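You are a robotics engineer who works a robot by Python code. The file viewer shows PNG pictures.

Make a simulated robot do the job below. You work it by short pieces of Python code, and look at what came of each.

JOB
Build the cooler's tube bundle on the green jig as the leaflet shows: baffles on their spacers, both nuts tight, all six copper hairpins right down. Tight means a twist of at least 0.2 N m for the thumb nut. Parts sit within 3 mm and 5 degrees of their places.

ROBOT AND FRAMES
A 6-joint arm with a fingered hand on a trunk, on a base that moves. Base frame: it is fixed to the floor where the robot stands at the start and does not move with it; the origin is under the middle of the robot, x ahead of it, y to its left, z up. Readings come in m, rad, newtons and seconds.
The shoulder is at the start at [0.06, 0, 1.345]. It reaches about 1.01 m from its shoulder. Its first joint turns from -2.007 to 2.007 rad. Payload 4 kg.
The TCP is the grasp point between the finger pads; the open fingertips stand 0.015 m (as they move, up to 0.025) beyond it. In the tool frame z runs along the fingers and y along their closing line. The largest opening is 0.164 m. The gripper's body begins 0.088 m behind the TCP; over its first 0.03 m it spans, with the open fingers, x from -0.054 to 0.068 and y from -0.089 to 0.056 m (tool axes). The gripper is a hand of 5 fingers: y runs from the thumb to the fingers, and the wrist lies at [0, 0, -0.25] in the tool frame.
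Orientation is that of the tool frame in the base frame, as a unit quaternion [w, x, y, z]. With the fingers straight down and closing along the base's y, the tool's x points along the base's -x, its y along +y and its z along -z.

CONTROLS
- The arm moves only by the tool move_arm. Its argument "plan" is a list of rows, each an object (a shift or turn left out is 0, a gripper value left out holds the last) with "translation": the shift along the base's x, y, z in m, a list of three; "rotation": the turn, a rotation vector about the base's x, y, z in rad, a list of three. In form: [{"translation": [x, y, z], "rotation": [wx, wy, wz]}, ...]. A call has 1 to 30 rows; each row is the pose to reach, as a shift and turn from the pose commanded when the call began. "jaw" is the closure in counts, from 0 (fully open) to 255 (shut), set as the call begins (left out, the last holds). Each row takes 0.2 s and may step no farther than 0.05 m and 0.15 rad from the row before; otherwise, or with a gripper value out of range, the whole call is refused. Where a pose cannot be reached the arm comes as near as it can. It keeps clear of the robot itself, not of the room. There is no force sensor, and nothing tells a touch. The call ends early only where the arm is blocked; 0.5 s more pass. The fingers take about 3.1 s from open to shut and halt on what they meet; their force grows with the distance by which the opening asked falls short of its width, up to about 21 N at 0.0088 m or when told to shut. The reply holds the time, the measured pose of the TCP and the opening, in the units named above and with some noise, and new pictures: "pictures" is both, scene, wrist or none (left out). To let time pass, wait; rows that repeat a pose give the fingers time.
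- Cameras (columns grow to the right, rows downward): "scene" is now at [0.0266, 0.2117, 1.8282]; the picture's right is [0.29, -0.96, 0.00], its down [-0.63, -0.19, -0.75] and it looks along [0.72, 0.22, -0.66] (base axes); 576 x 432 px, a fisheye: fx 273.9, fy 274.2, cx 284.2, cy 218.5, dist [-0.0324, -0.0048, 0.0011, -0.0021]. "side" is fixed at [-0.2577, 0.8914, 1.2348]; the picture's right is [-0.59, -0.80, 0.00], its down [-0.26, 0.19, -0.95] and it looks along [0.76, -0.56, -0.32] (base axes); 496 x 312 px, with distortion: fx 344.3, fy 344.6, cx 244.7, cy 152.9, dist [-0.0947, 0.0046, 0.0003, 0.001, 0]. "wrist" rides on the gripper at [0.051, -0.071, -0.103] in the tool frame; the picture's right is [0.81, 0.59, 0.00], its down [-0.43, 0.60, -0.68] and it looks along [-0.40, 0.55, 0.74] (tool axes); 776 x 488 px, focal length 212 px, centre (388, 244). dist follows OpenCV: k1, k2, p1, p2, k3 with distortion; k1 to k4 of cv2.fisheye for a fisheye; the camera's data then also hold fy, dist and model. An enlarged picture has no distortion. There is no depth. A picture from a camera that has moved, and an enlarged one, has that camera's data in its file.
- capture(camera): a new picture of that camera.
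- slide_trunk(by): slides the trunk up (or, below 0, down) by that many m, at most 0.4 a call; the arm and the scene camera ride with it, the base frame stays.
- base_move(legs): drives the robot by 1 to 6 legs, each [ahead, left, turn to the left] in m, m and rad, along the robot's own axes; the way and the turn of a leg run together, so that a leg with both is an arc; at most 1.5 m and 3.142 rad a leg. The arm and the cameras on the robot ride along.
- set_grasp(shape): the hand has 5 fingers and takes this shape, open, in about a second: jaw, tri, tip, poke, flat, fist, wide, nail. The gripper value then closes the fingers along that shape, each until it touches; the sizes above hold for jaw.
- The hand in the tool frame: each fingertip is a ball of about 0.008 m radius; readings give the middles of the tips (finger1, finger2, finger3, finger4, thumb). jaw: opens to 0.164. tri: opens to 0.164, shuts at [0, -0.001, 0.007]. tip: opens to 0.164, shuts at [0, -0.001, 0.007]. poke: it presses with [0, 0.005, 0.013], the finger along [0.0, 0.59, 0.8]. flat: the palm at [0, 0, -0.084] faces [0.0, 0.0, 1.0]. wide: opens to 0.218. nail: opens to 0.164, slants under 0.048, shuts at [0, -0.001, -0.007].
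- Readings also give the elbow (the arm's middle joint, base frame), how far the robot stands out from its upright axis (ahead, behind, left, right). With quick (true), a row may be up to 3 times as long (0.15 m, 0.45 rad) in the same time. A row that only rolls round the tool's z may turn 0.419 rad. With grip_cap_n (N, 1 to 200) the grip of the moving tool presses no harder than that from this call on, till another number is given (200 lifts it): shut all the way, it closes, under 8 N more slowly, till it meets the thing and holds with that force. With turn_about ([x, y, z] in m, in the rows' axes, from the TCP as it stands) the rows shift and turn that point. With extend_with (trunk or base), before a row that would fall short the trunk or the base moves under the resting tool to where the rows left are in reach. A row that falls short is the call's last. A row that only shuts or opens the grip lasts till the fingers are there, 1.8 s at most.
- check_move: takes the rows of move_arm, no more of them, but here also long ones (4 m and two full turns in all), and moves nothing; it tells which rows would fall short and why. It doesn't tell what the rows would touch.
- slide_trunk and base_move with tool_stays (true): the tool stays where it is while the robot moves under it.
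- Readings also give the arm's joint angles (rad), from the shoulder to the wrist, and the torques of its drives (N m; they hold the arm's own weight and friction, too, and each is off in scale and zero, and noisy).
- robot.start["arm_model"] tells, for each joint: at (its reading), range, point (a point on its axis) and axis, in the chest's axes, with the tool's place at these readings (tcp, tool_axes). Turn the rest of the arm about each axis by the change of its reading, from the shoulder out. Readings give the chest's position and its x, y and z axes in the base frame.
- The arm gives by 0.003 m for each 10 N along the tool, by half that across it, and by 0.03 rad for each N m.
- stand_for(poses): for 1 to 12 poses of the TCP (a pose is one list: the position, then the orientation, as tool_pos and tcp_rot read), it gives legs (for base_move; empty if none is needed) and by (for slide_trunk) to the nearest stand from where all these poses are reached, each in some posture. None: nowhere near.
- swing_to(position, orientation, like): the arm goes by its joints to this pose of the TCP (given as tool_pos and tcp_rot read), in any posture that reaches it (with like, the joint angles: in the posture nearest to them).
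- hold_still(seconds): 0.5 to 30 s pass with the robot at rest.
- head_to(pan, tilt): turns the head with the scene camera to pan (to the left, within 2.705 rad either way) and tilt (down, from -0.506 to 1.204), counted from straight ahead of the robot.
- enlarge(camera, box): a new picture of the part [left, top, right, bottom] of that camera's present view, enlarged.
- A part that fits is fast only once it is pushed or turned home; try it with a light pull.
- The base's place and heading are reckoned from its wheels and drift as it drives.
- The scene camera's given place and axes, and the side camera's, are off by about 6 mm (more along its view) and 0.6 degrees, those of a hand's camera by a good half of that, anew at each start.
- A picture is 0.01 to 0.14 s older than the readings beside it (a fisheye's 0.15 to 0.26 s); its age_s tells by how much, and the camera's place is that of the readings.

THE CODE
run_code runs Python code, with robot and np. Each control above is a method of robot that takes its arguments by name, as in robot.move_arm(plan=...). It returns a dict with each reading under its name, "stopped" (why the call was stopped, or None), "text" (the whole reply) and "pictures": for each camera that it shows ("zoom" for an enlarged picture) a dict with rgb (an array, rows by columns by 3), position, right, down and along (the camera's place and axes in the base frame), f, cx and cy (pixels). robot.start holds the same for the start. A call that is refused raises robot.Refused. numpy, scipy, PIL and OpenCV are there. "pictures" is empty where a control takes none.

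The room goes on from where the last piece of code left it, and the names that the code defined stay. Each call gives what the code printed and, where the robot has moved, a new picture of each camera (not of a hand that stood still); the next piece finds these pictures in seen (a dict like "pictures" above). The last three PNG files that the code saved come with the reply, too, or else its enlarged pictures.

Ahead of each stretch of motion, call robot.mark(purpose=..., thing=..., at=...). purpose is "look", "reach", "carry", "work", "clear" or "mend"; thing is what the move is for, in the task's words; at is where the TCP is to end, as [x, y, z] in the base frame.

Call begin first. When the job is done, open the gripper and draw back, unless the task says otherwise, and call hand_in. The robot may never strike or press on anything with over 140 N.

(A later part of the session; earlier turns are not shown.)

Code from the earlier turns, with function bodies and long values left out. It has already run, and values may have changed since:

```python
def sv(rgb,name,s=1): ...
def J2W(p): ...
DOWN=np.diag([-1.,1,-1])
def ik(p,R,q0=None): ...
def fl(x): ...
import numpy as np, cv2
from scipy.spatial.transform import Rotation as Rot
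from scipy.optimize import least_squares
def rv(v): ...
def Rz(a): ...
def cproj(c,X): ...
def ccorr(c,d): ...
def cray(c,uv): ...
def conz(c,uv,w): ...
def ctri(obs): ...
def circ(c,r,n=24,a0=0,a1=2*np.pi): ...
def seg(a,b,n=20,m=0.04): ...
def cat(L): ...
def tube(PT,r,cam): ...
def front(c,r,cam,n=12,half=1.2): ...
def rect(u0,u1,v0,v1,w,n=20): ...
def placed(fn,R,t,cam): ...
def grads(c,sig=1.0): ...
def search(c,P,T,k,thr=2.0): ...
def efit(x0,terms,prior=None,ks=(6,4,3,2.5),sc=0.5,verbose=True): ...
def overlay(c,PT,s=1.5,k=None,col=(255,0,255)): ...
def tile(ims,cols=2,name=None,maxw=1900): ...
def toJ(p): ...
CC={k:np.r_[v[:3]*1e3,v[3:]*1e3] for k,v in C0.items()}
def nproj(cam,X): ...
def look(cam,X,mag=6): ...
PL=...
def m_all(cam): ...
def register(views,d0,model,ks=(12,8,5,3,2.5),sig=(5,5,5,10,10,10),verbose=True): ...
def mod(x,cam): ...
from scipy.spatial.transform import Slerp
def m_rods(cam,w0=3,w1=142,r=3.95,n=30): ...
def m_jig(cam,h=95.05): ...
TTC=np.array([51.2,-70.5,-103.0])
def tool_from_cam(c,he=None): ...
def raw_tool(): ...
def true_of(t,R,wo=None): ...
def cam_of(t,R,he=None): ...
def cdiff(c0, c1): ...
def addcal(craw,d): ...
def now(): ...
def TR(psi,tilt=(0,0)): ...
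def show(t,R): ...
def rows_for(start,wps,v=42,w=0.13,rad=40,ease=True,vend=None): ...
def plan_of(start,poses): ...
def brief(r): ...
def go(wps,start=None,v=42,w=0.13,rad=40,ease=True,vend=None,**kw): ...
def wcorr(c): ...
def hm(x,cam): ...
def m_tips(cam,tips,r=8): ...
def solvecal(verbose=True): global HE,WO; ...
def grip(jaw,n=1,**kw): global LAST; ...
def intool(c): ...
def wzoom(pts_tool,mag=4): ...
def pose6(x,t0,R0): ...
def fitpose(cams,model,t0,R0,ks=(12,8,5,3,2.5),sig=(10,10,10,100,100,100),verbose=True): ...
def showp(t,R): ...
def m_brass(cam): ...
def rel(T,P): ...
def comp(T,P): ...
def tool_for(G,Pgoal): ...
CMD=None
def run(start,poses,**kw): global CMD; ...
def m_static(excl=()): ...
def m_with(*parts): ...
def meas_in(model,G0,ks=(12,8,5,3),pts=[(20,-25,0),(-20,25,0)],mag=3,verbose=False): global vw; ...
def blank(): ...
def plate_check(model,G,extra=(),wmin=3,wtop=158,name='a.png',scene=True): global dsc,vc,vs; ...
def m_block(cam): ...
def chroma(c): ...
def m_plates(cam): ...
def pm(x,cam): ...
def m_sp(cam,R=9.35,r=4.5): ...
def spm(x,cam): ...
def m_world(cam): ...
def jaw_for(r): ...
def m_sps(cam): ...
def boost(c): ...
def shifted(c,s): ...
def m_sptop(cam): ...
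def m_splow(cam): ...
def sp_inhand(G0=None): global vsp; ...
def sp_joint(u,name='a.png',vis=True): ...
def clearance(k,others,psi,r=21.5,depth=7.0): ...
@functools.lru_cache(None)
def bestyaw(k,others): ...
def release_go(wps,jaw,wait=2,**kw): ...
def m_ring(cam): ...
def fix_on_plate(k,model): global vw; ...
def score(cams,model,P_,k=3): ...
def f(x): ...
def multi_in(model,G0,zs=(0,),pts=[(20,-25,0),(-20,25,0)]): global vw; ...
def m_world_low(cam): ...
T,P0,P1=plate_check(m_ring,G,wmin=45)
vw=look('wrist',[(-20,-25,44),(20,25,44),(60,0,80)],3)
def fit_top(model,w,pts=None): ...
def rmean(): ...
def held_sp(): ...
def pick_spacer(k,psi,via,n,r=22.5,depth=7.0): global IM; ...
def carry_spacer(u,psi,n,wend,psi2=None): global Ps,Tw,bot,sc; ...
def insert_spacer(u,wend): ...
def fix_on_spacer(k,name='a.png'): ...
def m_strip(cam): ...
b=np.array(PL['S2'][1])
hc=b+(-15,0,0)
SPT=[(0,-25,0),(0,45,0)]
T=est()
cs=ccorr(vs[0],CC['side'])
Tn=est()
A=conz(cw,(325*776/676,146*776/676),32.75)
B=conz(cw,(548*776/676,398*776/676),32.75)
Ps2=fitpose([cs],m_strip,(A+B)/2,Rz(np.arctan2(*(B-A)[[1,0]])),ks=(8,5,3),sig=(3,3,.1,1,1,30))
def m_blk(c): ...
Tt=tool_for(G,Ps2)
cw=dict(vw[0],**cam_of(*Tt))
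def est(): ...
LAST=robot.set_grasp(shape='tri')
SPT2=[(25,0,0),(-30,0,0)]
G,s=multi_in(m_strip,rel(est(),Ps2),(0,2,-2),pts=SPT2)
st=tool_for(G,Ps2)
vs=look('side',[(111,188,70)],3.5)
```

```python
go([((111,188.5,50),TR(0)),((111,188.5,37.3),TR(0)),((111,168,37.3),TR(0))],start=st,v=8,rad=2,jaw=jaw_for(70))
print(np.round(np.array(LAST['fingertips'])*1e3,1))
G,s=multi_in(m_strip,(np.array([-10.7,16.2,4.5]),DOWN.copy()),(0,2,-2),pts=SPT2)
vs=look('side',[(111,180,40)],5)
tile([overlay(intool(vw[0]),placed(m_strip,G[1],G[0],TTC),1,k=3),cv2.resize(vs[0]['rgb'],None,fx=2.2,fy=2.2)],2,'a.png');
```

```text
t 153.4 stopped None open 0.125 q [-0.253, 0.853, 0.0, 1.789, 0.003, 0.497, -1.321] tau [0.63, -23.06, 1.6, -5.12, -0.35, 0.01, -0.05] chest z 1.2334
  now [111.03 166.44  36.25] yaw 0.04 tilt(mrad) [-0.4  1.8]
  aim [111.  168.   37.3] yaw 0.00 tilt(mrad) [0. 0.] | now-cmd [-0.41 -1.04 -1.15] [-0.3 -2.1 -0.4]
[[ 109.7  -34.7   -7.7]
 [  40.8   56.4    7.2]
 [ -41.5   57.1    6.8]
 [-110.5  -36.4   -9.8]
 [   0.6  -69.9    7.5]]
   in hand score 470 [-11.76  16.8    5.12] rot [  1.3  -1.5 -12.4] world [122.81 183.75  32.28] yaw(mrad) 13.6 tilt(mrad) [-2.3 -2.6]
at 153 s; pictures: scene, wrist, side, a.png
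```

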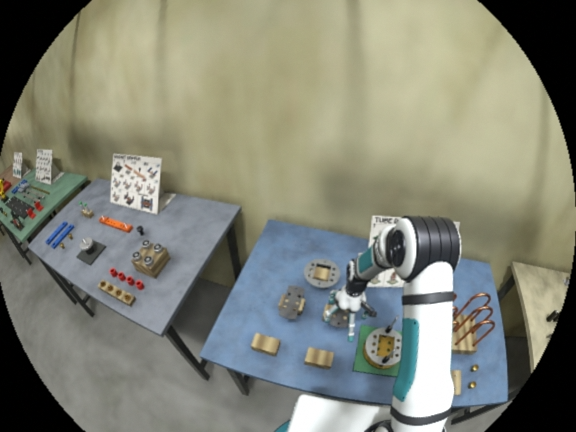

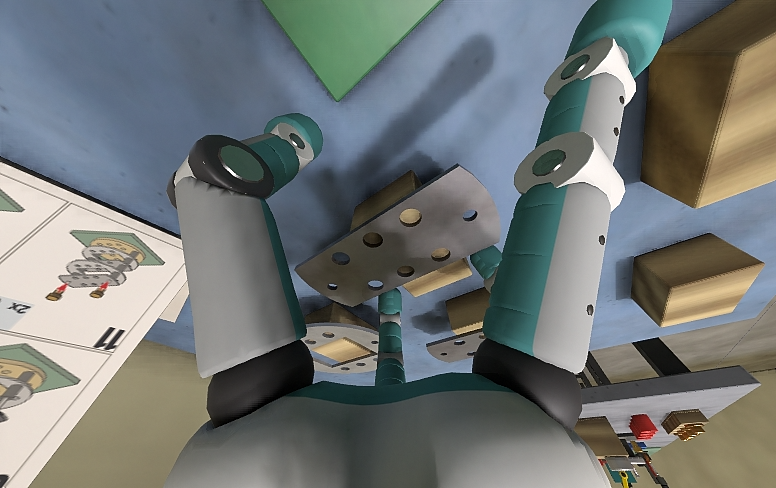

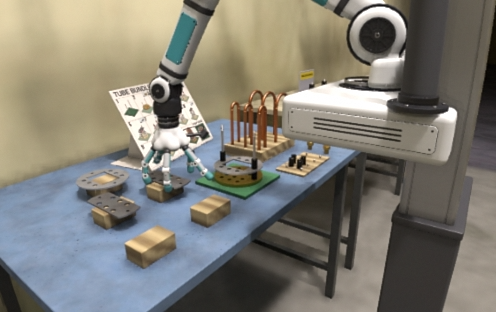

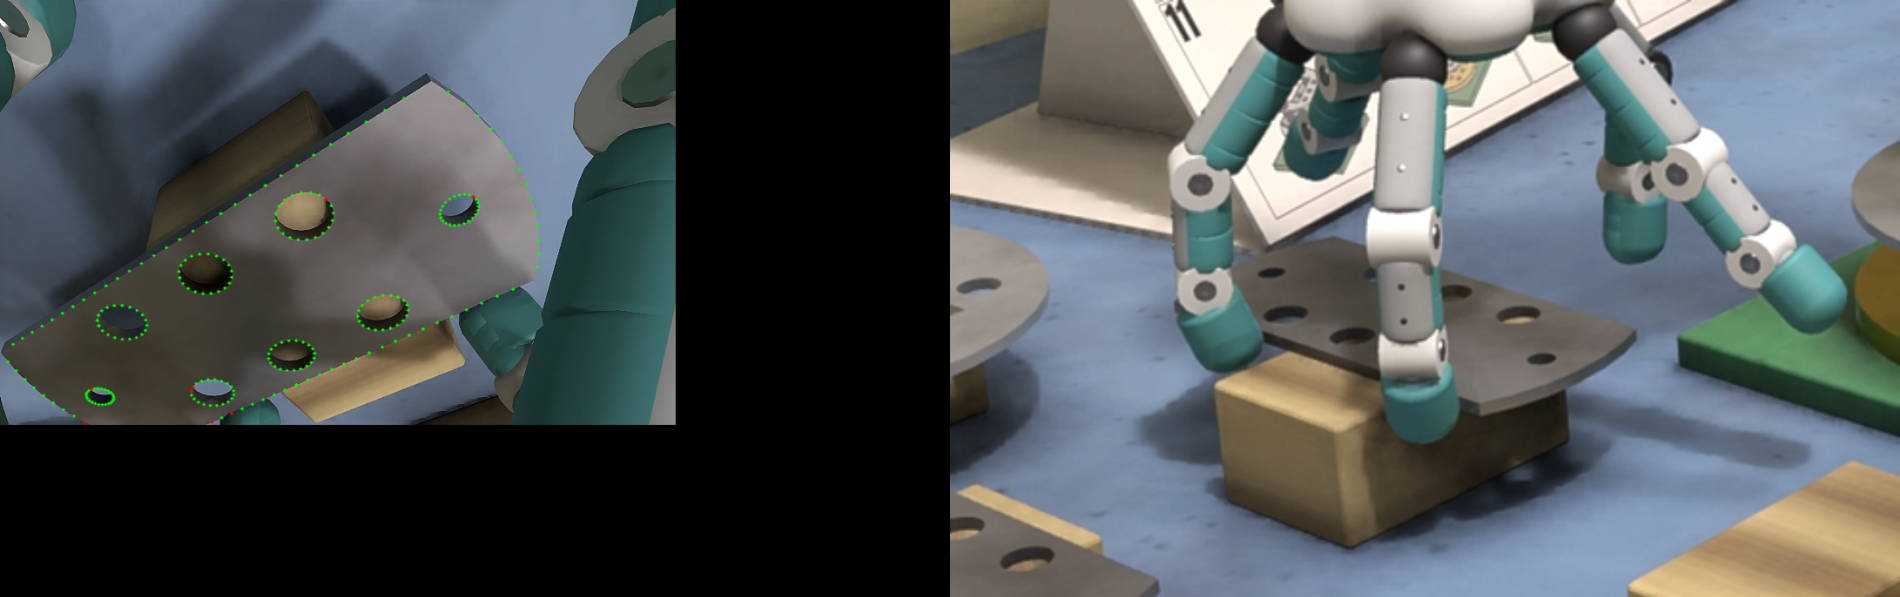

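```python
grip(255,n=2)
G,s=multi_in(m_strip,G,(0,2,-2),pts=SPT2)
if s<250:
    for dy in (-4,-8,-12):
        G2,s2_=multi_in(m_strip,(np.array([-11.7,16.8+dy,5.1]),DOWN.copy()),(0,),pts=SPT2)
        if s2_>s: G,s=G2,s2_
        if s>250: break
vs=look('side',[(111,180,40)],5)
tile([overlay(intool(vw[0]),placed(m_strip,G[1],G[0],TTC),1,k=3),cv2.resize(vs[0]['rgb'],None,fx=2.2,fy=2.2)],2,'a.png');
```

```text
t 156.3 stopped None open 0.073 q [-0.257, 0.848, 0.0, 1.789, 0.003, 0.501, -1.318] tau [2.76, -19.4, 1.63, -3.87, -1.0, 0.05, 0.02] chest z 1.234
  tips [[99.1, -31.5, -0.4], [31.5, 36.4, 5.7], [-31.0, 37.1, 6.4], [-94.8, -32.0, 4.3], [0.1, -33.4, 3.4]] r [104.   48.1  48.3 100.1  33.4]
   in hand score 48 [-13.01  14.6    2.65] rot [-51.1  79.5 -89.9] world [124.06 181.56  34.75] yaw(mrad) 91.2 tilt(mrad) [46.3 80.6]
   in hand score 32 [-13.77  14.     5.01] rot [ 23.1 -49.7 -38.9] world [124.83 180.96  32.39] yaw(mrad) 40.2 tilt(mrad) [-23.1 -51.3]
   in hand score 52 [-14.25   3.19   2.61] rot [43.4 76.6 65.1] world [125.31 170.14  34.8 ] yaw(mrad) -64.0 tilt(mrad) [-42.   76.8]
   in hand score 44 [-13.48   0.8   -0.03] rot [127.7  51.7  -0.3] world [124.55 167.76  37.45] yaw(mrad) 1.4 tilt(mrad) [-128.9   50.4]
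at 156 s; pictures: scene, wrist, side, a.png
```

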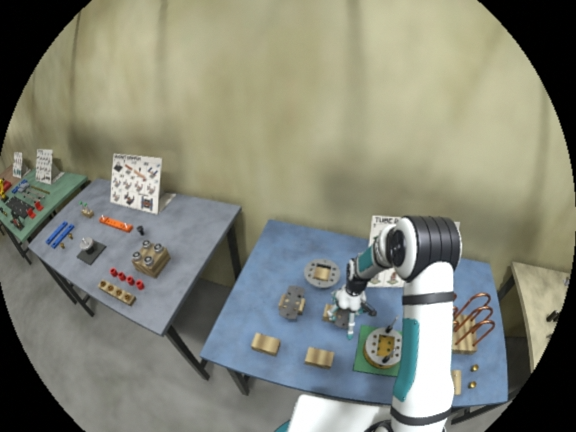

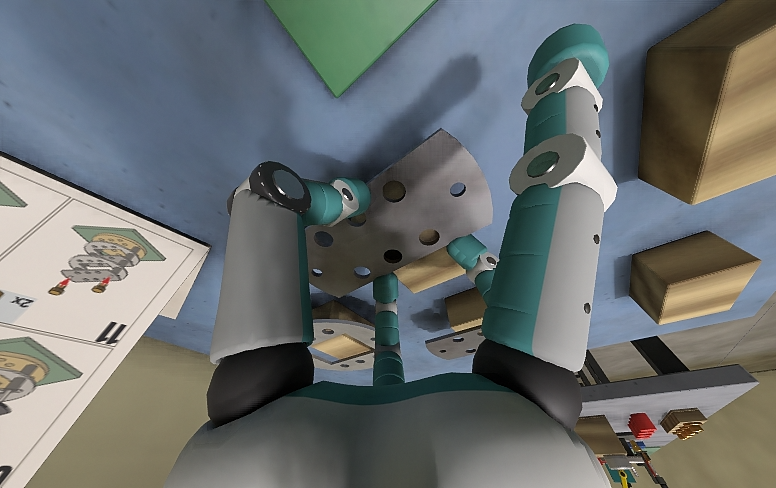

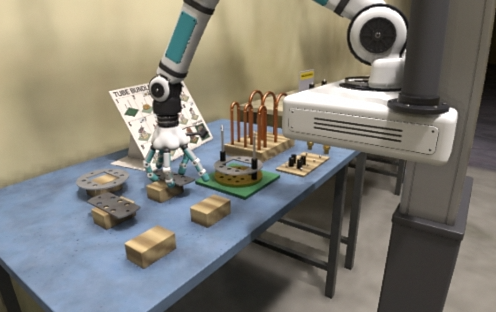

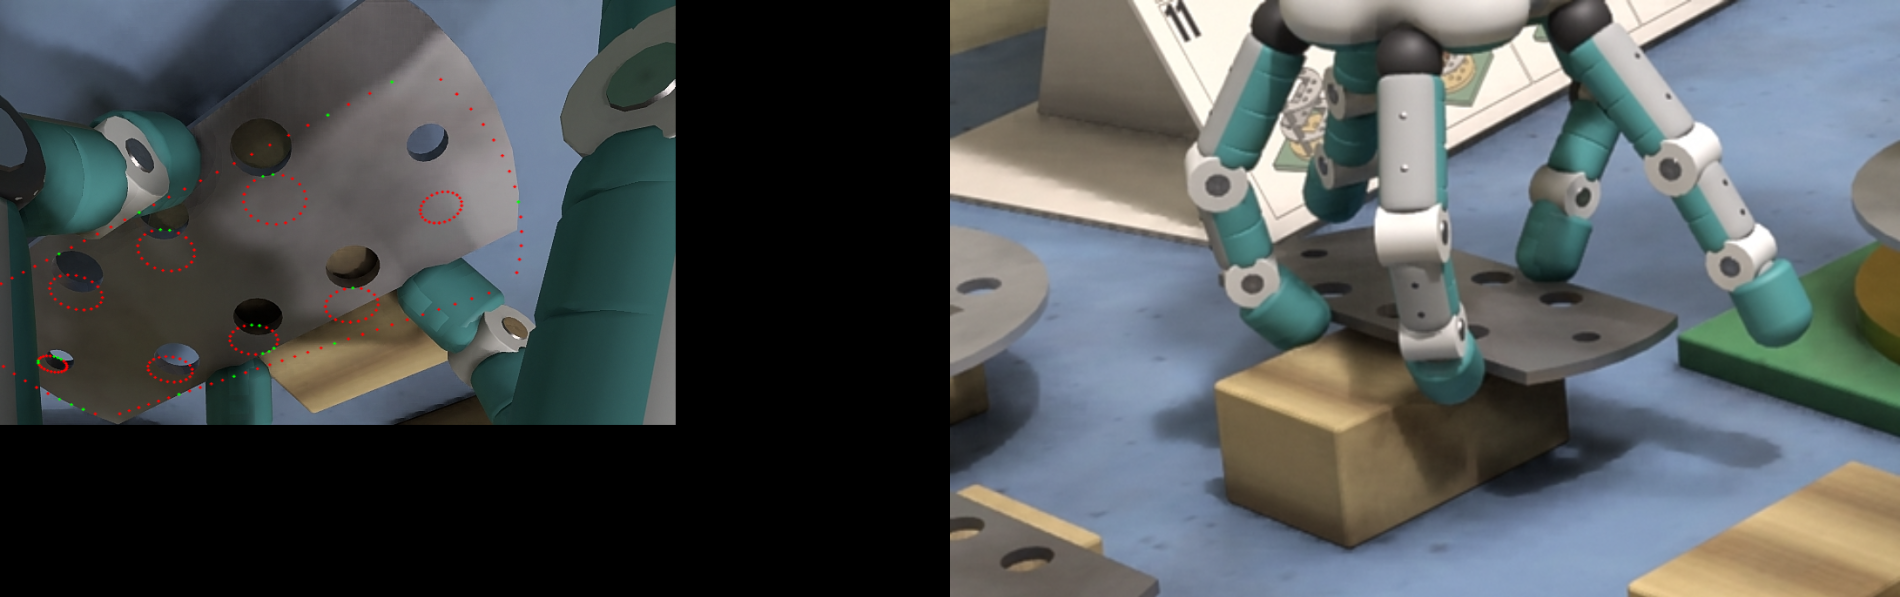

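```python
def pnp(c,obs,G0,s=1.0):
    def f(x):
        t,R=pose6(x,*G0);return np.concatenate([cproj(c,t+R@np.array([*p,0.]))-np.array(uv)/s for uv,p in obs])
    r=least_squares(f,np.zeros(6));print('pnp res',np.abs(r.fun).max());return pose6(r.x,*G0)
c0=intool(vw[0])
G=pnp(c0,[((427,142),(-60,0)),((261,147),(-30,-20)),((78,271),(30,-20)),((353,265),(-30,20)),((258,316),(0,20)),((177,360),(30,20))],(np.array([-11,0,5.]),DOWN.copy()),676/776)
G=fitpose([intool(c) for c in vw],m_strip,*G,ks=(8,5,3));print(G[0],Rot.from_matrix(G[1]@DOWN).as_rotvec()*1e3);Pp=comp(now(),G);print(showp(*Pp))
for p in [(0,-32.5,0),(0,32.5,0),(-11,-32.5,0),(-42,32.5,0),(20,32.5,0)]: print(p,G[0]+G[1]@np.array(p,float))
vs=look('side',[(115,160,35)],8);vc=look('scene',[(115,160,35)],8)
tile([cv2.resize(vs[0]['rgb'],None,fx=2.2,fy=2.2),cv2.resize(vc[0]['rgb'],None,fx=1.4,fy=1.4)],2,'a.png');sv(wzoom([(0,-30,5)],5)[0]['rgb'],'b.png')
```

```text
pnp res 1.157818658364306
 fit: [(206, 211, 0.1), (187, 190, 0.09)]
  sd [0.0141 0.0229 0.0319 0.7328 0.4676 0.356 ]
[-10.7937  -2.0118   7.1941] [-79.366    0.9808 -19.6221]
[122.26 167.56  32.76] yaw(mrad) 21.7 tilt(mrad) [79.6  0.8]
(0, -32.5, 0) [-11.4294 -34.4032   9.771 ]
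(0, 32.5, 0) [-10.1579  30.3797   4.6173]
(-11, -32.5, 0) [ -0.4316 -34.6193   9.7688]
(-42, 32.5, 0) [31.834  29.5548  4.6088]
(20, 32.5, 0) [-30.1541  30.7724   4.6213]
at 156 s; pictures: a.png, b.png
```

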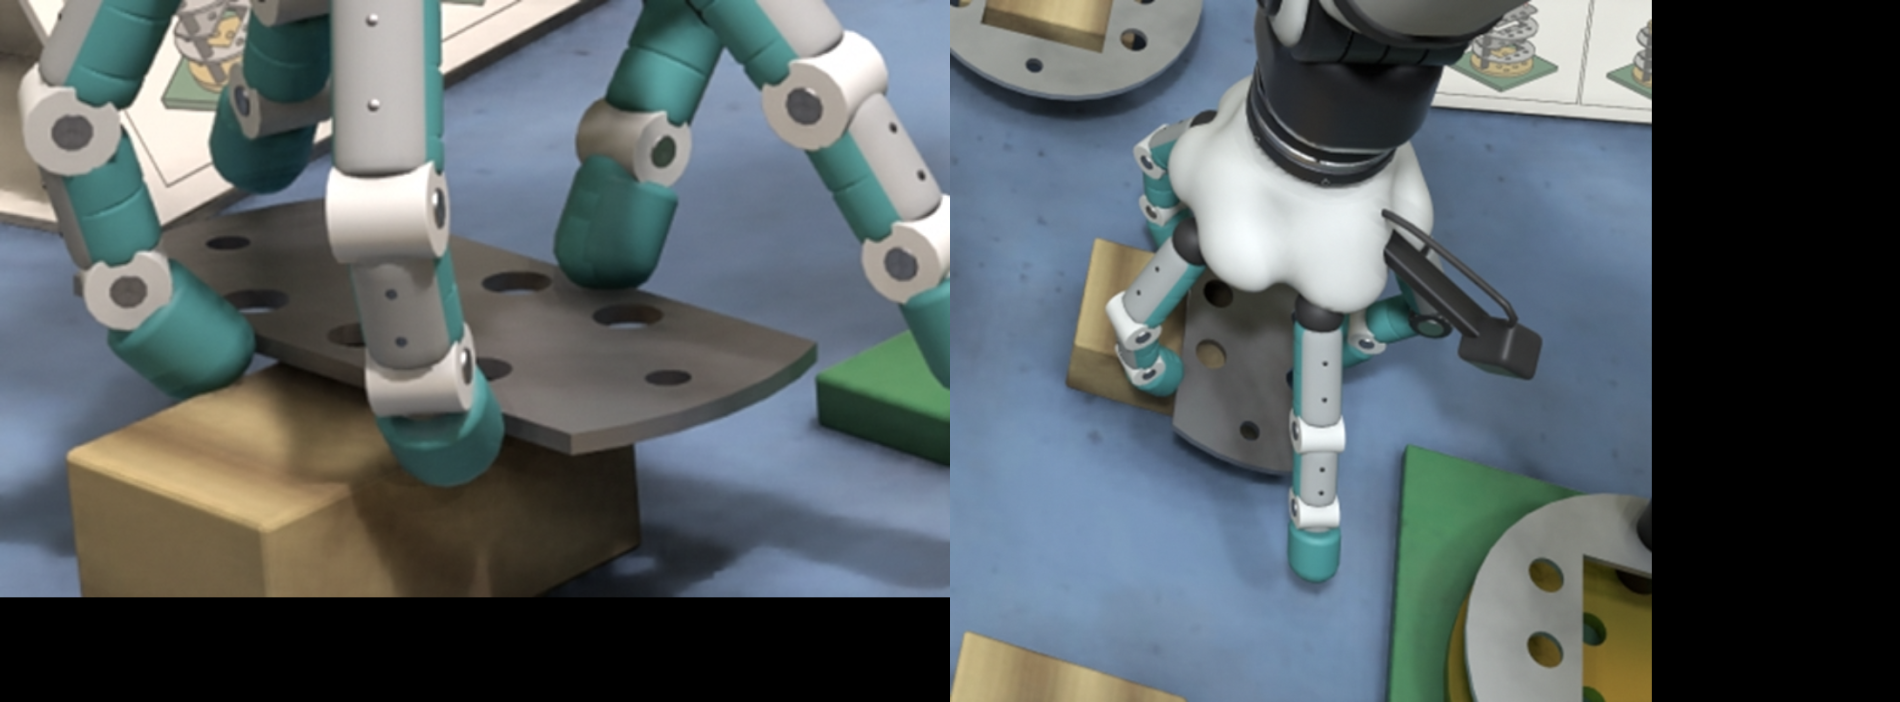

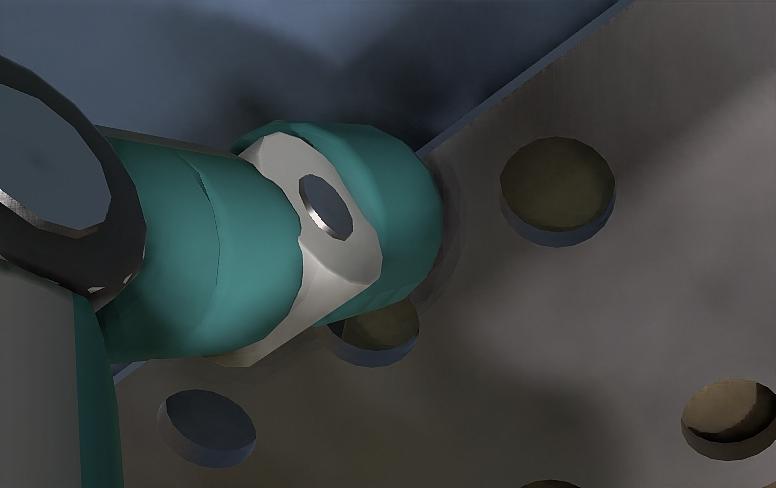

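```python
robot.mark(purpose='mend',thing='first strip baffle, turn it on its block to free both edges',at=fl(J2W((122,146,43))))
grip(jaw_for(64))
vs=look('side',[(120,170,33)],6);cs=ccorr(vs[0],CC['side'])
best=None
for dv in (0,-2,2):
    Pq=fitpose([cs],m_strip,np.array([122.3,167.5+dv,32.75]),Rz(0.02),ks=(8,5,3),sig=(3,3,.1,1,1,30),verbose=False);s=score([cs],m_strip,Pq)
    if best is None or s>best[0]: best=(s,Pq)
s,Ps2=best;print(s,showp(*Ps2))
G,s=multi_in(m_strip,rel(est(),Ps2),(0,2,-2),pts=SPT2)
tile([overlay(intool(vw[0]),placed(m_strip,G[1],G[0],TTC),1,k=3),overlay(cs,placed(m_strip,Ps2[1],Ps2[0],cs['t']),1.8)],2,'a.png');
```

```text
t 157.6 stopped None open 0.114 q [-0.253, 0.853, 0.0, 1.791, 0.003, 0.497, -1.319] tau [-0.36, -23.05, 1.96, -5.67, -0.25, 0.08, 0.01] chest z 1.2341
  tips [[110.1, -35.6, -9.3], [37.5, 52.9, 6.1], [-38.1, 52.2, 6.6], [-109.2, -35.2, -6.7], [0.5, -63.9, 5.4]] r [115.7  64.8  64.6 114.7  63.9]
191 [121.73 164.06  32.76] yaw(mrad) 33.1 tilt(mrad) [-0.3 -0.4]
   in hand score 448 [-11.12  -3.11   5.05] rot [  1.3  -1.4 -31.8] world [122.2  163.84  32.37] yaw(mrad) 33.1 tilt(mrad) [-2.4 -2.5]
at 158 s; pictures: scene, wrist, side, a.png
```

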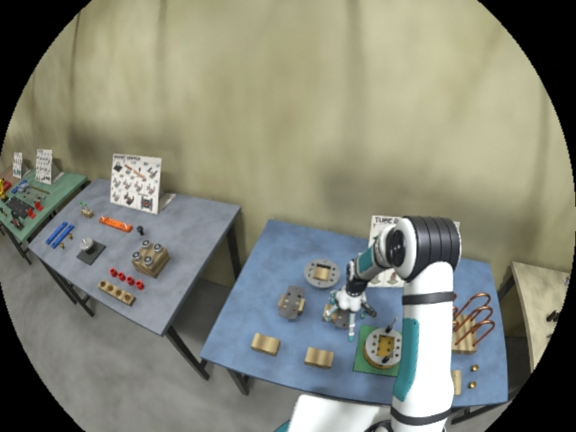

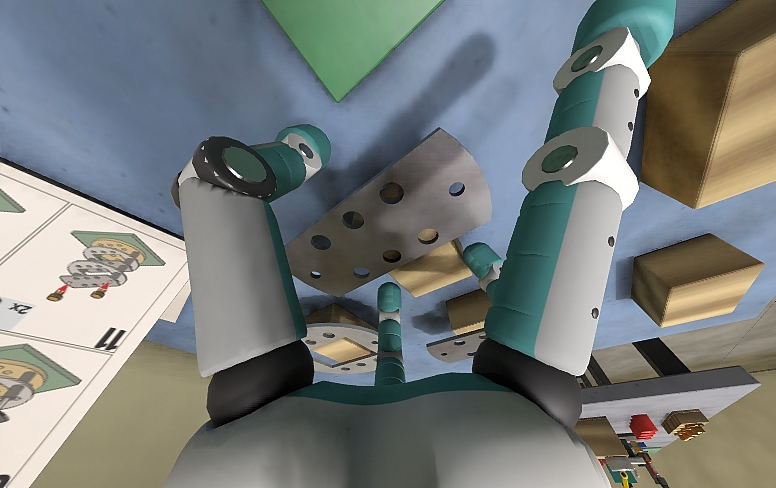

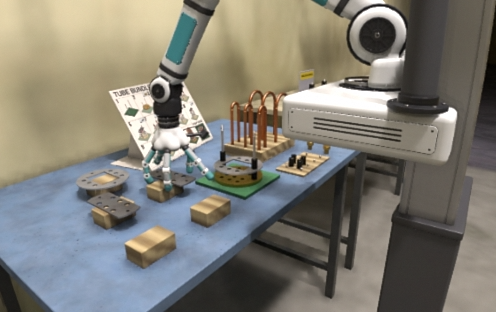

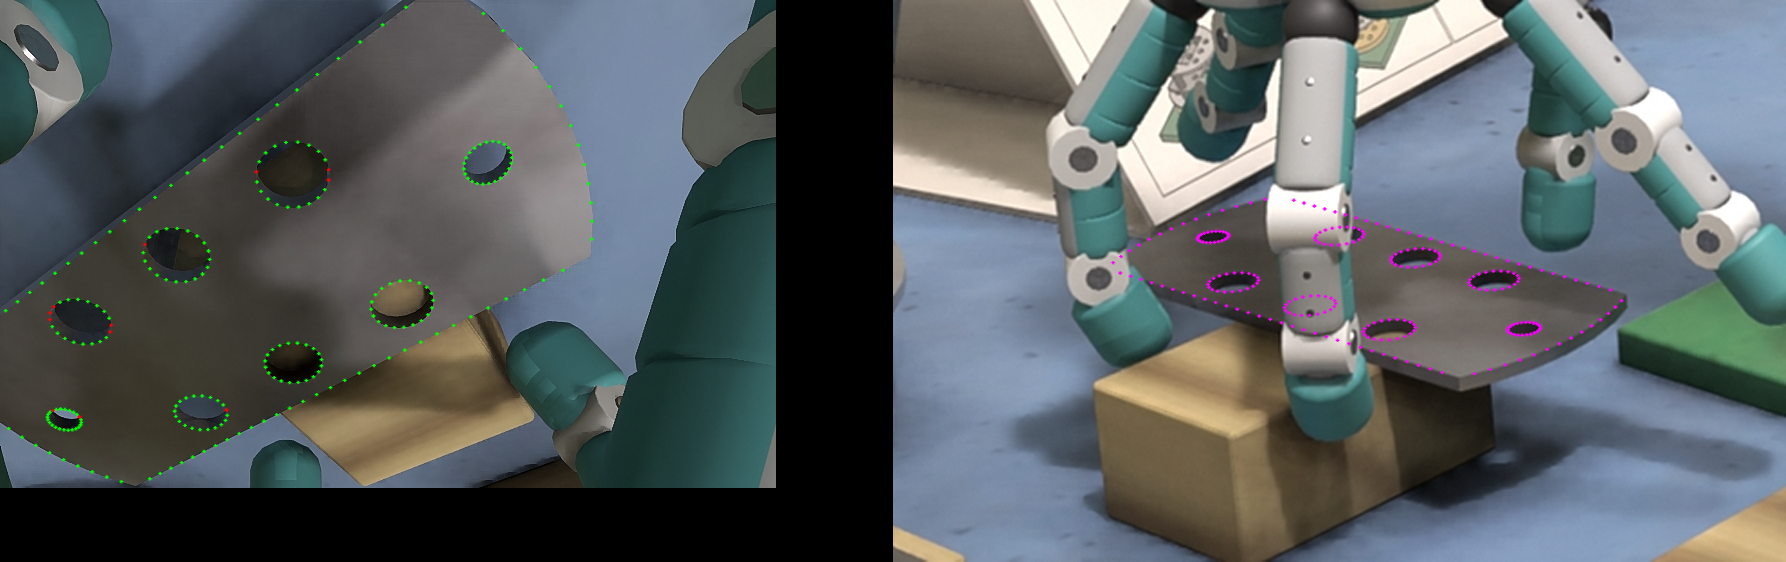

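```python
st=tool_for(G,Ps2);print(show(*st))
def hole_pose(P_,w): 
    yaw=np.degrees(np.arctan2(P_[1][1,0],P_[1][0,0]));p=P_[0]+P_[1]@np.array([0,-21.3,0]);p[2]=w;return p,TR(yaw)
hp=hole_pose(Ps2,53)
go([(st[0]*(1,1,0)+(0,0,53),TR(0)),hp],start=st,v=14,rad=4)
G,s=multi_in(m_strip,rel(hp,Ps2),(0,2,-2),pts=SPT2);st=tool_for(G,Ps2);print(show(*st))
hp=hole_pose(Ps2,42.8)
run(st,[(hp[0]+(0,0,z),hp[1]) for z in (9.5,8,5,2,0)],jaw=jaw_for(51))
print(np.round(np.array(LAST['fingertips'])*1e3,1))
G,s=multi_in(m_strip,rel(hp,Ps2),(0,1,-1),pts=SPT2)
vs=look('side',[(120,170,40)],6)
tile([overlay(intool(vw[0]),placed(m_strip,G[1],G[0],TTC),1,k=3),cv2.resize(vs[0]['rgb'],None,fx=1.8,fy=1.8)],2,'a.png');
```

```text
[110.61 167.15  37.82] yaw 0.07 tilt(mrad) [1. 1.]
t 159.1 stopped None open 0.1131 q [-0.204, 0.831, 0.0, 1.777, 0.003, 0.536, -1.401] tau [-0.44, -22.73, 1.77, -6.14, -0.19, 0.13, -0.04] chest z 1.2341
  now [123.56 143.48  52.32] yaw 1.97 tilt(mrad) [-0.1  5. ]
  aim [122.44 142.77  53.  ] yaw 1.90 tilt(mrad) [0. 0.] | now-cmd [ 0.3   0.37 -0.27] [1.1 2.1 1.2]
   in hand score 447 [ 0.27 20.04 19.73] rot [ 0.4 -3.3  0.2] world [122.09 162.52  32.85] yaw(mrad) 32.9 tilt(mrad) [-2.4 -5.5]
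[122.73 144.04  52.49] yaw 1.91 tilt(mrad) [0.  2.9]
t 160.6 stopped None open 0.0862 q [-0.199, 0.846, 0.0, 1.777, 0.009, 0.513, -1.412] tau [0.37, -21.68, 1.59, -5.3, -0.2, 0.06, -0.1] chest z 1.2342
  now [124.74 140.19  42.85] yaw 2.00 tilt(mrad) [ 3.9 -2. ]
  aim [122.44 142.77  42.8 ] yaw 1.90 tilt(mrad) [0. 0.] | now-cmd [ 1.77 -1.65 -0.05] [ 5.1 -2.   2. ]
[[ 113.3  -35.8  -11.4]
 [  29.3   40.7    6.3]
 [ -28.3   41.4    6.4]
 [-107.8  -35.    -6.7]
 [   0.   -50.7    6.2]]
   in hand score 362 [ 0.1  21.89 11.56] rot [4.3 2.8 0.5] world [121.94 163.12  31.33] yaw(mrad) 32.3 tilt(mrad) [-6.4 -2.4]
at 161 s; pictures: scene, wrist, side, a.png
```

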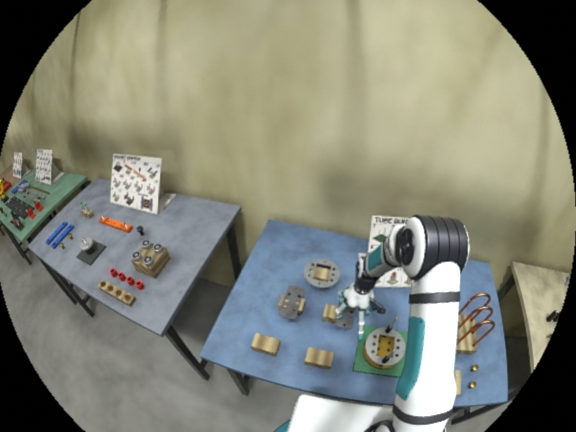

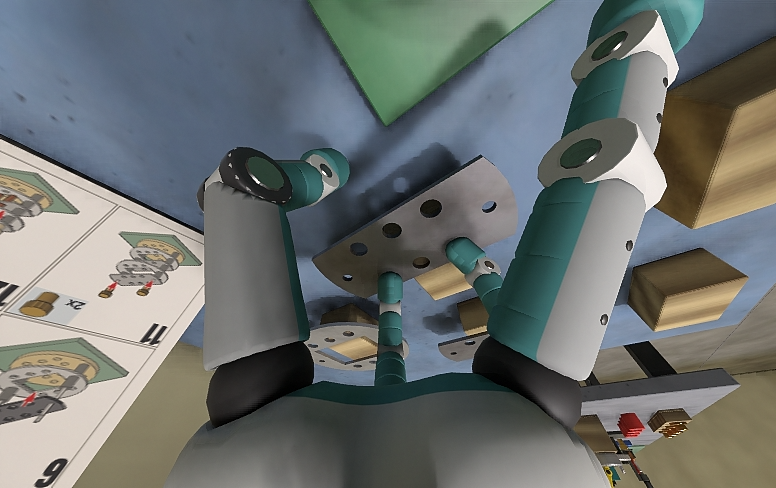

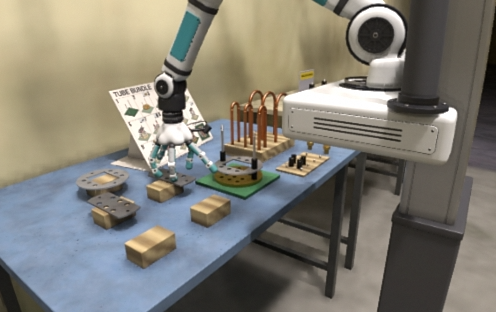

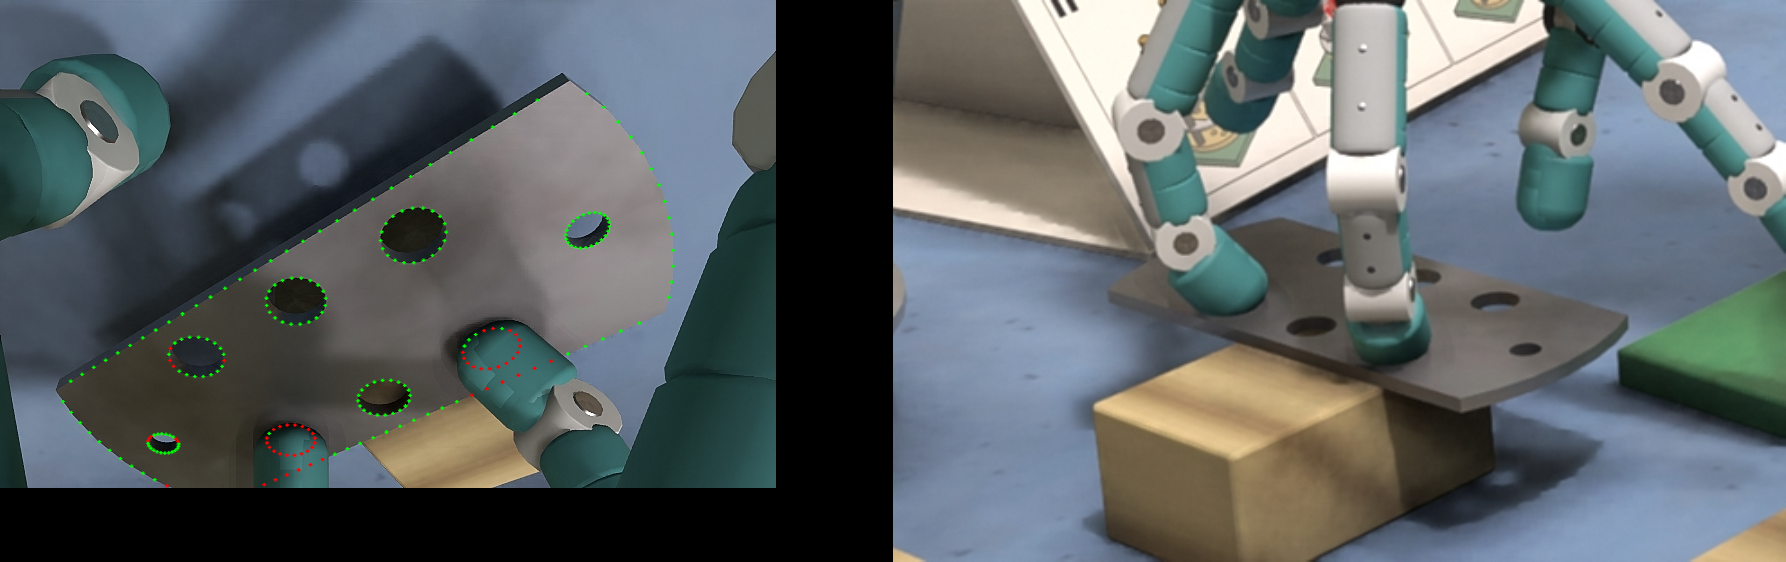

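```python
def turn_plate(P_,cend,n=18,yend=-90):
    y0=np.degrees(np.arctan2(P_[1][1,0],P_[1][0,0]));T=est();h0=hole_pose(P_,T[0][2]);rows=[]
    st=np.minimum(1,np.minimum(np.arange(1,n+1)/2.5,np.arange(n,0,-1)/2.5));ss=np.cumsum(st)/st.sum()
    for s in ss:
        a=min(1,s*1.6);a=a*(2-a)*.6+a*.4;c=P_[0]*(1-a)+np.array([*cend,P_[0][2]])*a
        p,R=hole_pose((c,Rz(np.radians(y0+(yend-y0)*s))),T[0][2]);rows.append((p-h0[0]+T[0],R@h0[1].T@T[1]))
    run(T,rows)
turn_plate(Ps2,(109,200.3))
print(np.round(np.array(LAST['fingertips'])*1e3,1))
G,s=multi_in(m_strip,G,(0,1,-1),pts=SPT2)
vs=look('side',[(110,200,40)],5);cs=ccorr(vs[0],CC['side'])
Pq=comp(est(),G);Pq=(Pq[0]*(1,1,0)+(0,0,32.75),Rz(np.arctan2(Pq[1][1,0],Pq[1][0,0])))
Ps2=fitpose([cs],m_strip,*Pq,ks=(8,5,3),sig=(3,3,.1,1,1,30));print(showp(*Ps2))
tile([overlay(intool(vw[0]),placed(m_strip,G[1],G[0],TTC),1,k=3),overlay(cs,placed(m_strip,Ps2[1],Ps2[0],cs['t']),1.8)],2,'a.png');
```

```text
t 164.7 stopped None open 0.0863 q [-0.33, 0.817, 0.0, 1.841, -0.012, 0.476, 0.34] tau [0.61, -19.06, 1.89, -3.23, -0.14, 0.75, 0.03] chest z 1.2342
  now [ 89.62 198.7   44.41] yaw -89.83 tilt(mrad) [-5.1 -6.7]
  aim [ 87.96 198.8   42.94] yaw -90.01 tilt(mrad) [-5.   2.2] | now-cmd [ 1.38 -0.67  1.51] [-5.1 -7.9  3.3]
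[[ 113.3  -35.8  -11.4]
 [  30.2   41.9    6.9]
 [ -28.3   41.4    6.4]
 [-112.6  -36.7  -10.6]
 [   0.   -50.7    6.2]]
   in hand score 372 [ 0.41 22.8  12.59] rot [  8.4   4.  -50.9] world [110.51 199.18  30.22] yaw(mrad) -1520.2 tilt(mrad) [-1.2 10.8]
 fit: [(165, 183, 0.27)]
  sd [0.1915 0.1667 0.0986 0.714  0.8222 2.0166]
[112.33 199.92  32.75] yaw(mrad) -1520.1 tilt(mrad) [-0.1 -0. ]
at 165 s; pictures: scene, wrist, side, a.png
```

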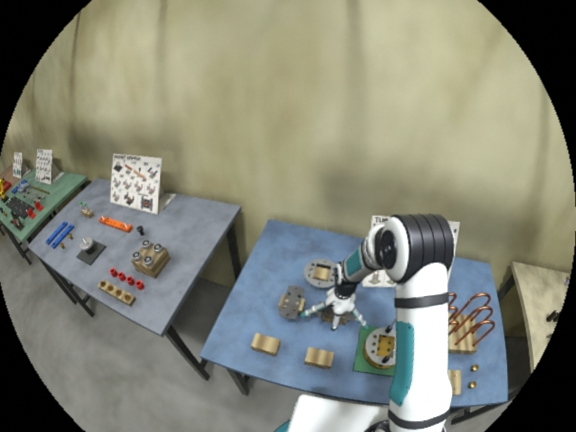

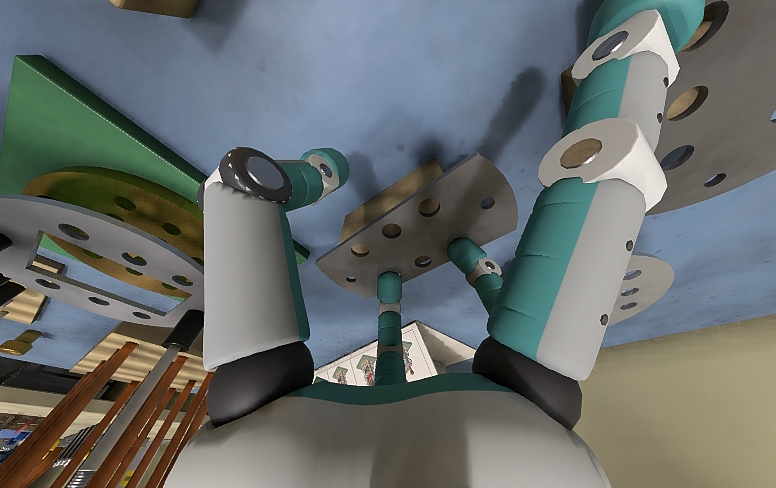

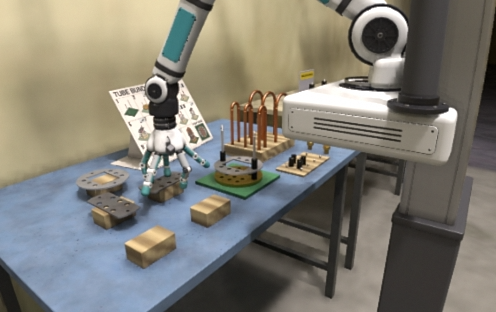

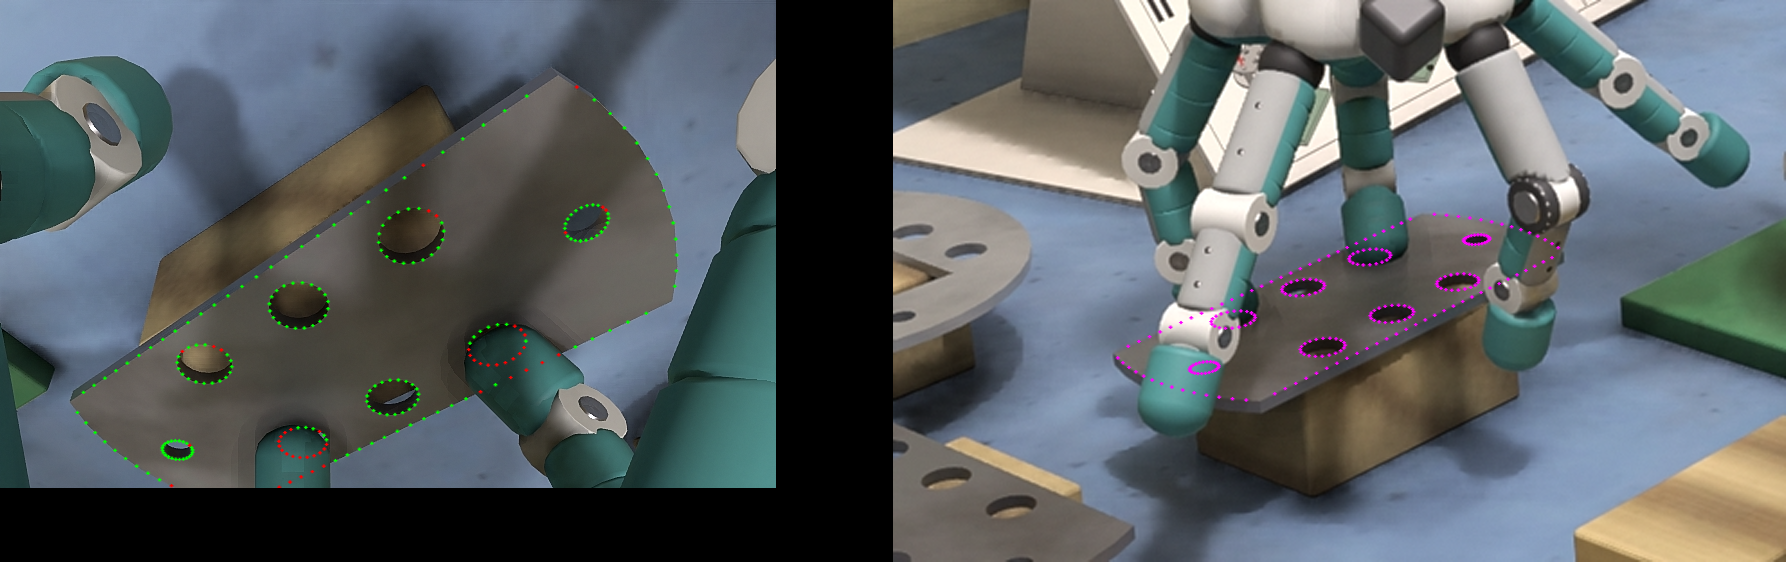

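```python
def regrip_strip(Ps2,name):
    global G,st
    T=est();c=Ps2[0];robot.mark(purpose='reach',thing=name,at=fl(J2W((c[0]+4.3,c[1],37.5))))
    go([(T[0]+(0,0,10),T[1]),((c[0]+4.5,c[1],T[0][2]+10),TR(-88.5)),((c[0]+4.5,c[1],48),TR(-88.5))],start=T,v=12,rad=3)
    G,s=multi_in(m_strip,rel(est(),Ps2),(0,2,-2),pts=SPT2);assert s>250
    cs=ccorr(look('side',[c],5)[0],CC['side']);Pq=fitpose([cs],m_strip,*Ps2,ks=(8,5,3),sig=(3,3,.1,1,1,30));print(showp(*Pq))
    st=tool_for(G,Pq);print(show(*st));c=Pq[0]
    go([((c[0]+4.5,c[1],37.5),TR(-88.5))],start=(st[0],est()[1]),v=8)
    G,s=multi_in(m_strip,rel((np.array([c[0]+4.5,c[1],37.5]),TR(-88.5)),Pq),(0,1,-1),pts=SPT2);assert s>250 and 3.6<G[0][2]<5.8
    grip(255)
    G,s=multi_in(m_strip,G,(0,2,-2),pts=SPT2)
regrip_strip(Ps2,'first strip baffle')
vs=look('side',[(110,200,40)],5)
tile([overlay(intool(vw[0]),placed(m_strip,G[1],G[0],TTC),1,k=3),cv2.resize(vs[0]['rgb'],None,fx=1.8,fy=1.8)],2,'a.png');
```

```text
t 166.4 stopped None open 0.0861 q [-0.309, 0.855, 0.0, 1.74, 0.007, 0.548, 0.283] tau [-0.63, -23.34, 1.92, -6.07, -0.27, 0.02, -0.02] chest z 1.2341
  now [118.   198.29  47.8 ] yaw -88.84 tilt(mrad) [1.1 4.4]
  aim [116.83 199.92  48.  ] yaw -88.50 tilt(mrad) [0. 0.] | now-cmd [ 0.68 -2.15 -0.25] [-3.9  5.3 -5.9]
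   in hand score 436 [ 0.02 -5.95 15.52] rot [-4.2 -2.  -8.1] world [110.87 199.84  32.47] yaw(mrad) -1536.5 tilt(mrad) [-1.9 -4.2]
 fit: [(180, 195, 0.2)]
  sd [0.1901 0.1625 0.0984 0.6842 0.7804 1.748 ]
[111.54 199.35  32.75] yaw(mrad) -1541.7 tilt(mrad) [-0.3 -0.3]
[117.54 199.43  48.25] yaw -88.80 tilt(mrad) [1.5 3.9]
t 167.5 stopped None open 0.0861 q [-0.311, 0.876, 0.0, 1.737, 0.007, 0.529, 0.284] tau [-1.07, -23.43, 1.77, -5.99, -0.16, 0.14, -0.01] chest z 1.2341
  now [115.4  199.68  37.1 ] yaw -88.69 tilt(mrad) [2.1 3.7]
  aim [116.04 199.35  37.5 ] yaw -88.50 tilt(mrad) [-0. -0.] | now-cmd [-0.41 -0.69 -0.19] [-2.9  4.6 -3.3]
   in hand score 429 [-0.21 -4.13  4.74] rot [-3.5 -2.  -7.9] world [111.19 199.58  32.51] yaw(mrad) -1536.7 tilt(mrad) [-1.9 -3.5]
t 169.7 stopped None open 0.0681 q [-0.311, 0.878, 0.0, 1.737, 0.009, 0.529, 0.283] tau [-0.14, -25.05, 1.91, -6.11, -0.15, 0.03, -0.11] chest z 1.2341
  tips [[92.1, -29.9, 3.8], [21.0, 32.6, 6.4], [-21.5, 33.0, 6.1], [-99.6, -33.1, -0.3], [0.1, -42.5, 6.1]] r [ 96.8  38.8  39.4 105.   42.5]
   in hand score 403 [-0.87 -5.38  4.21] rot [ -7.9  -2.3 -10.3] world [109.96 198.89  33.03] yaw(mrad) -1534.3 tilt(mrad) [-2. -8.]
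at 170 s; pictures: scene, wrist, side, a.png
```

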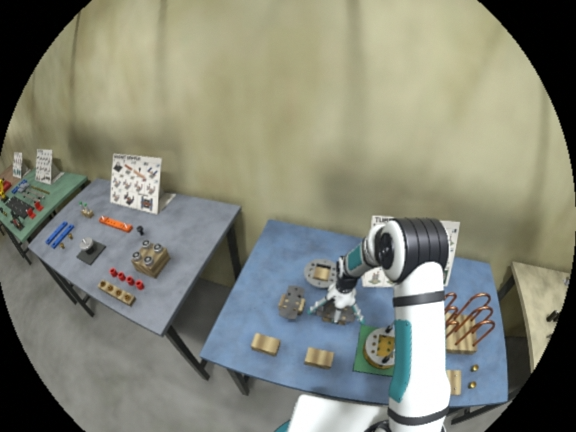

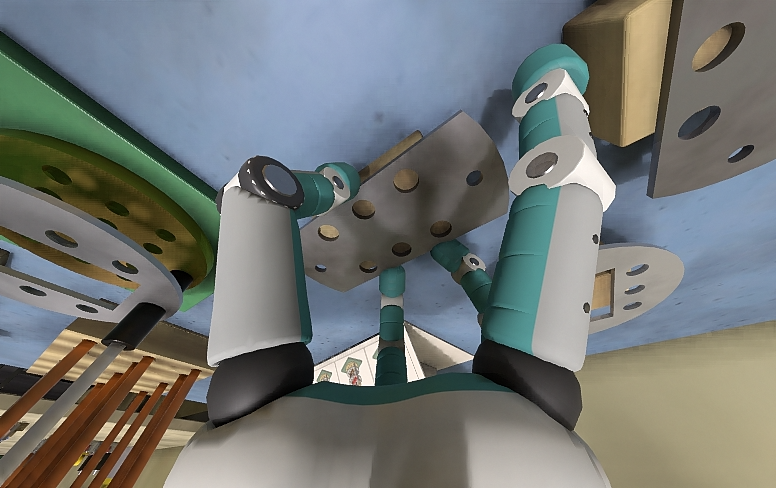

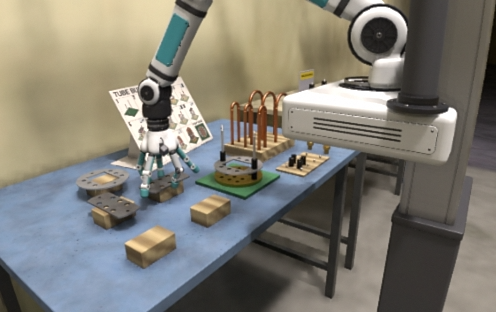

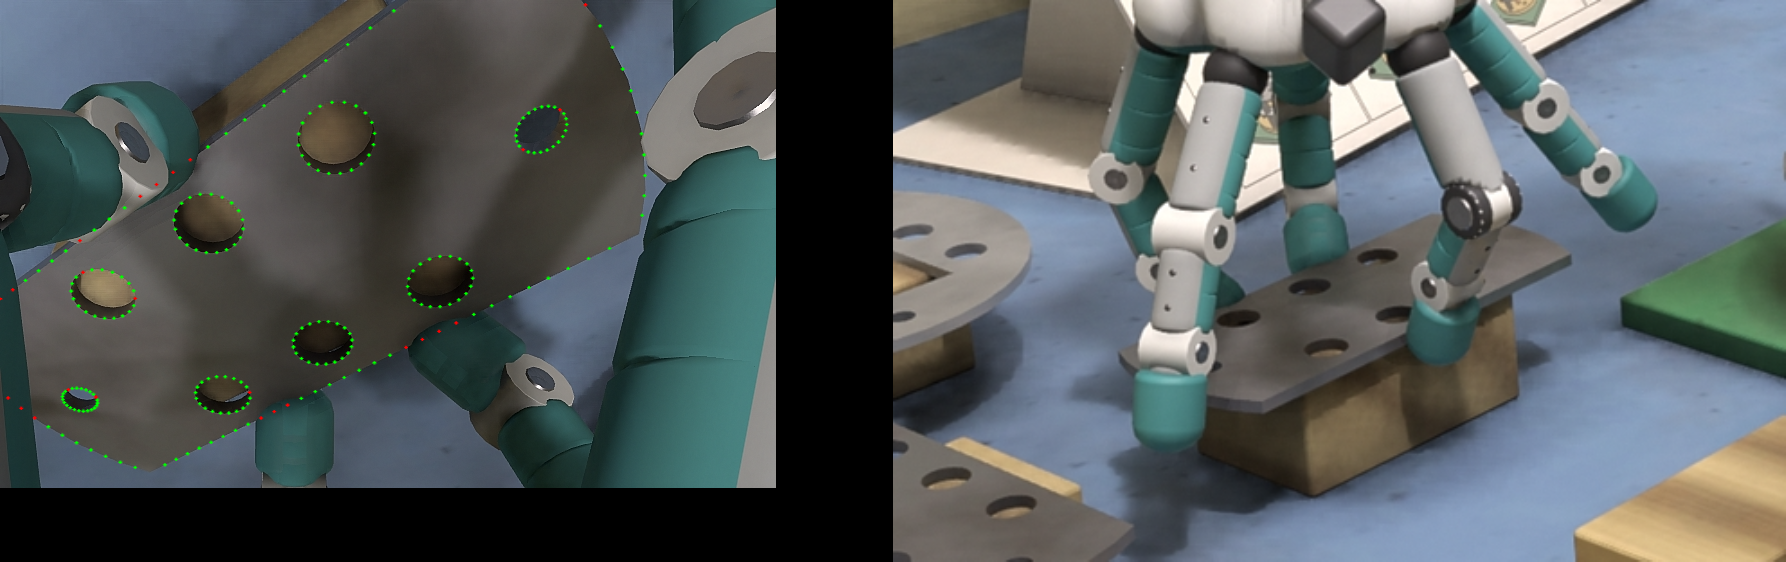

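```python
def carry_plate(model,name,wseat,pts,v=20,via=None,yawgoal=0.0):
    global G,s,T,P0,P1
    G0=G;robot.mark(purpose='carry',thing=name+' onto the rods',at=fl(J2W((0,0,wseat+G[0][2]))))
    T=est();go([(T[0]+(0,0,20),T[1])],start=T,v=9,vend=[.8,.5])
    G,s=multi_in(model,G,(0,2,-2),pts=pts);assert s>250 and abs(G[0][2]-G0[0][2])<1.0 and Rot.from_matrix(G[1]@G0[1].T).magnitude()<0.03
    tg=tool_for(G,((0,0,170),Rz(yawgoal)));print(show(*tg));T=est()
    sl=Slerp([0,1],Rot.from_matrix([T[1],tg[1]]))
    hi=max(192,tg[0][2]+14)
    wps=via(T,sl,hi) if via else [((T[0][0]*.95,T[0][1]*.9,hi-12),sl(.6).as_matrix()),((T[0][0]*.5,T[0][1]*.5,hi+2),sl(.9).as_matrix())]
    go(wps+[((tg[0][0],tg[0][1],hi),tg[1]),tg],start=T,v=v,w=0.12,rad=12,vend=[.6,.3,.15])
    G,s=multi_in(model,G,(0,2,-2),pts=pts);assert s>250
    T,P0,P1=plate_check(model,G,wmin=wseat)
PL.pop('S2')
carry_plate(m_strip,'first strip baffle',78.75,SPT2)
```

```text
t 171.0 stopped None open 0.0671 q [-0.309, 0.829, 0.0, 1.758, 0.007, 0.557, 0.284] tau [-0.39, -24.34, 1.84, -6.84, -0.21, 0.15, -0.07] chest z 1.2341
  now [116.21 199.61  57.95] yaw -88.75 tilt(mrad) [0.9 3.8]
  aim [115.31 199.9   57.24] yaw -88.50 tilt(mrad) [-0. -0.] | now-cmd [ 0.41 -0.75  0.66] [-4.1  4.7 -4.4]
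   in hand score 380 [-0.7  -6.43  4.63] rot [-12.    4.6 -14.7] world [108.9  199.02  52.62] yaw(mrad) -1529.9 tilt(mrad) [  5.  -11.9]
[ -0.63   6.5  174.55] yaw -0.84 tilt(mrad) [-12.1  -4.5]
t 175.8 stopped None open 0.0678 q [0.065, 0.305, 0.0, 2.274, -0.031, 0.557, -1.588] tau [-0.51, -16.6, 1.87, -6.52, -0.31, -0.03, -0.02] chest z 1.2345
  now [  0.87   5.89 174.66] yaw -1.07 tilt(mrad) [-17.9  -2.3]
  aim [ -0.63   6.5  174.55] yaw -0.84 tilt(mrad) [-12.1  -4.5] | now-cmd [ 1.01 -1.08  0.07] [-6.9 -2.8 -3.9]
   in hand score 377 [-1.22 -7.    5.49] rot [ 1.8 -4.2 -2.2] world [  1.23  -1.21 169.44] yaw(mrad) -12.5 tilt(mrad) [-13.9  -8.6]
 reading [  1.97  -1.23 169.3 ] yaw(mrad) -16.5 tilt(mrad) [-19.8  -6.4]
 fit: [(157, 171, 0.27), (113, 136, 0.37)]
  sd [0.0622 0.0794 0.0397 1.1688 0.7635 1.7352]
 side/head [  2.58  -1.73 170.24] yaw(mrad) -20.1 tilt(mrad) [-19.7  -5.9]
at 176 s; pictures: scene, wrist, side, a.png
```

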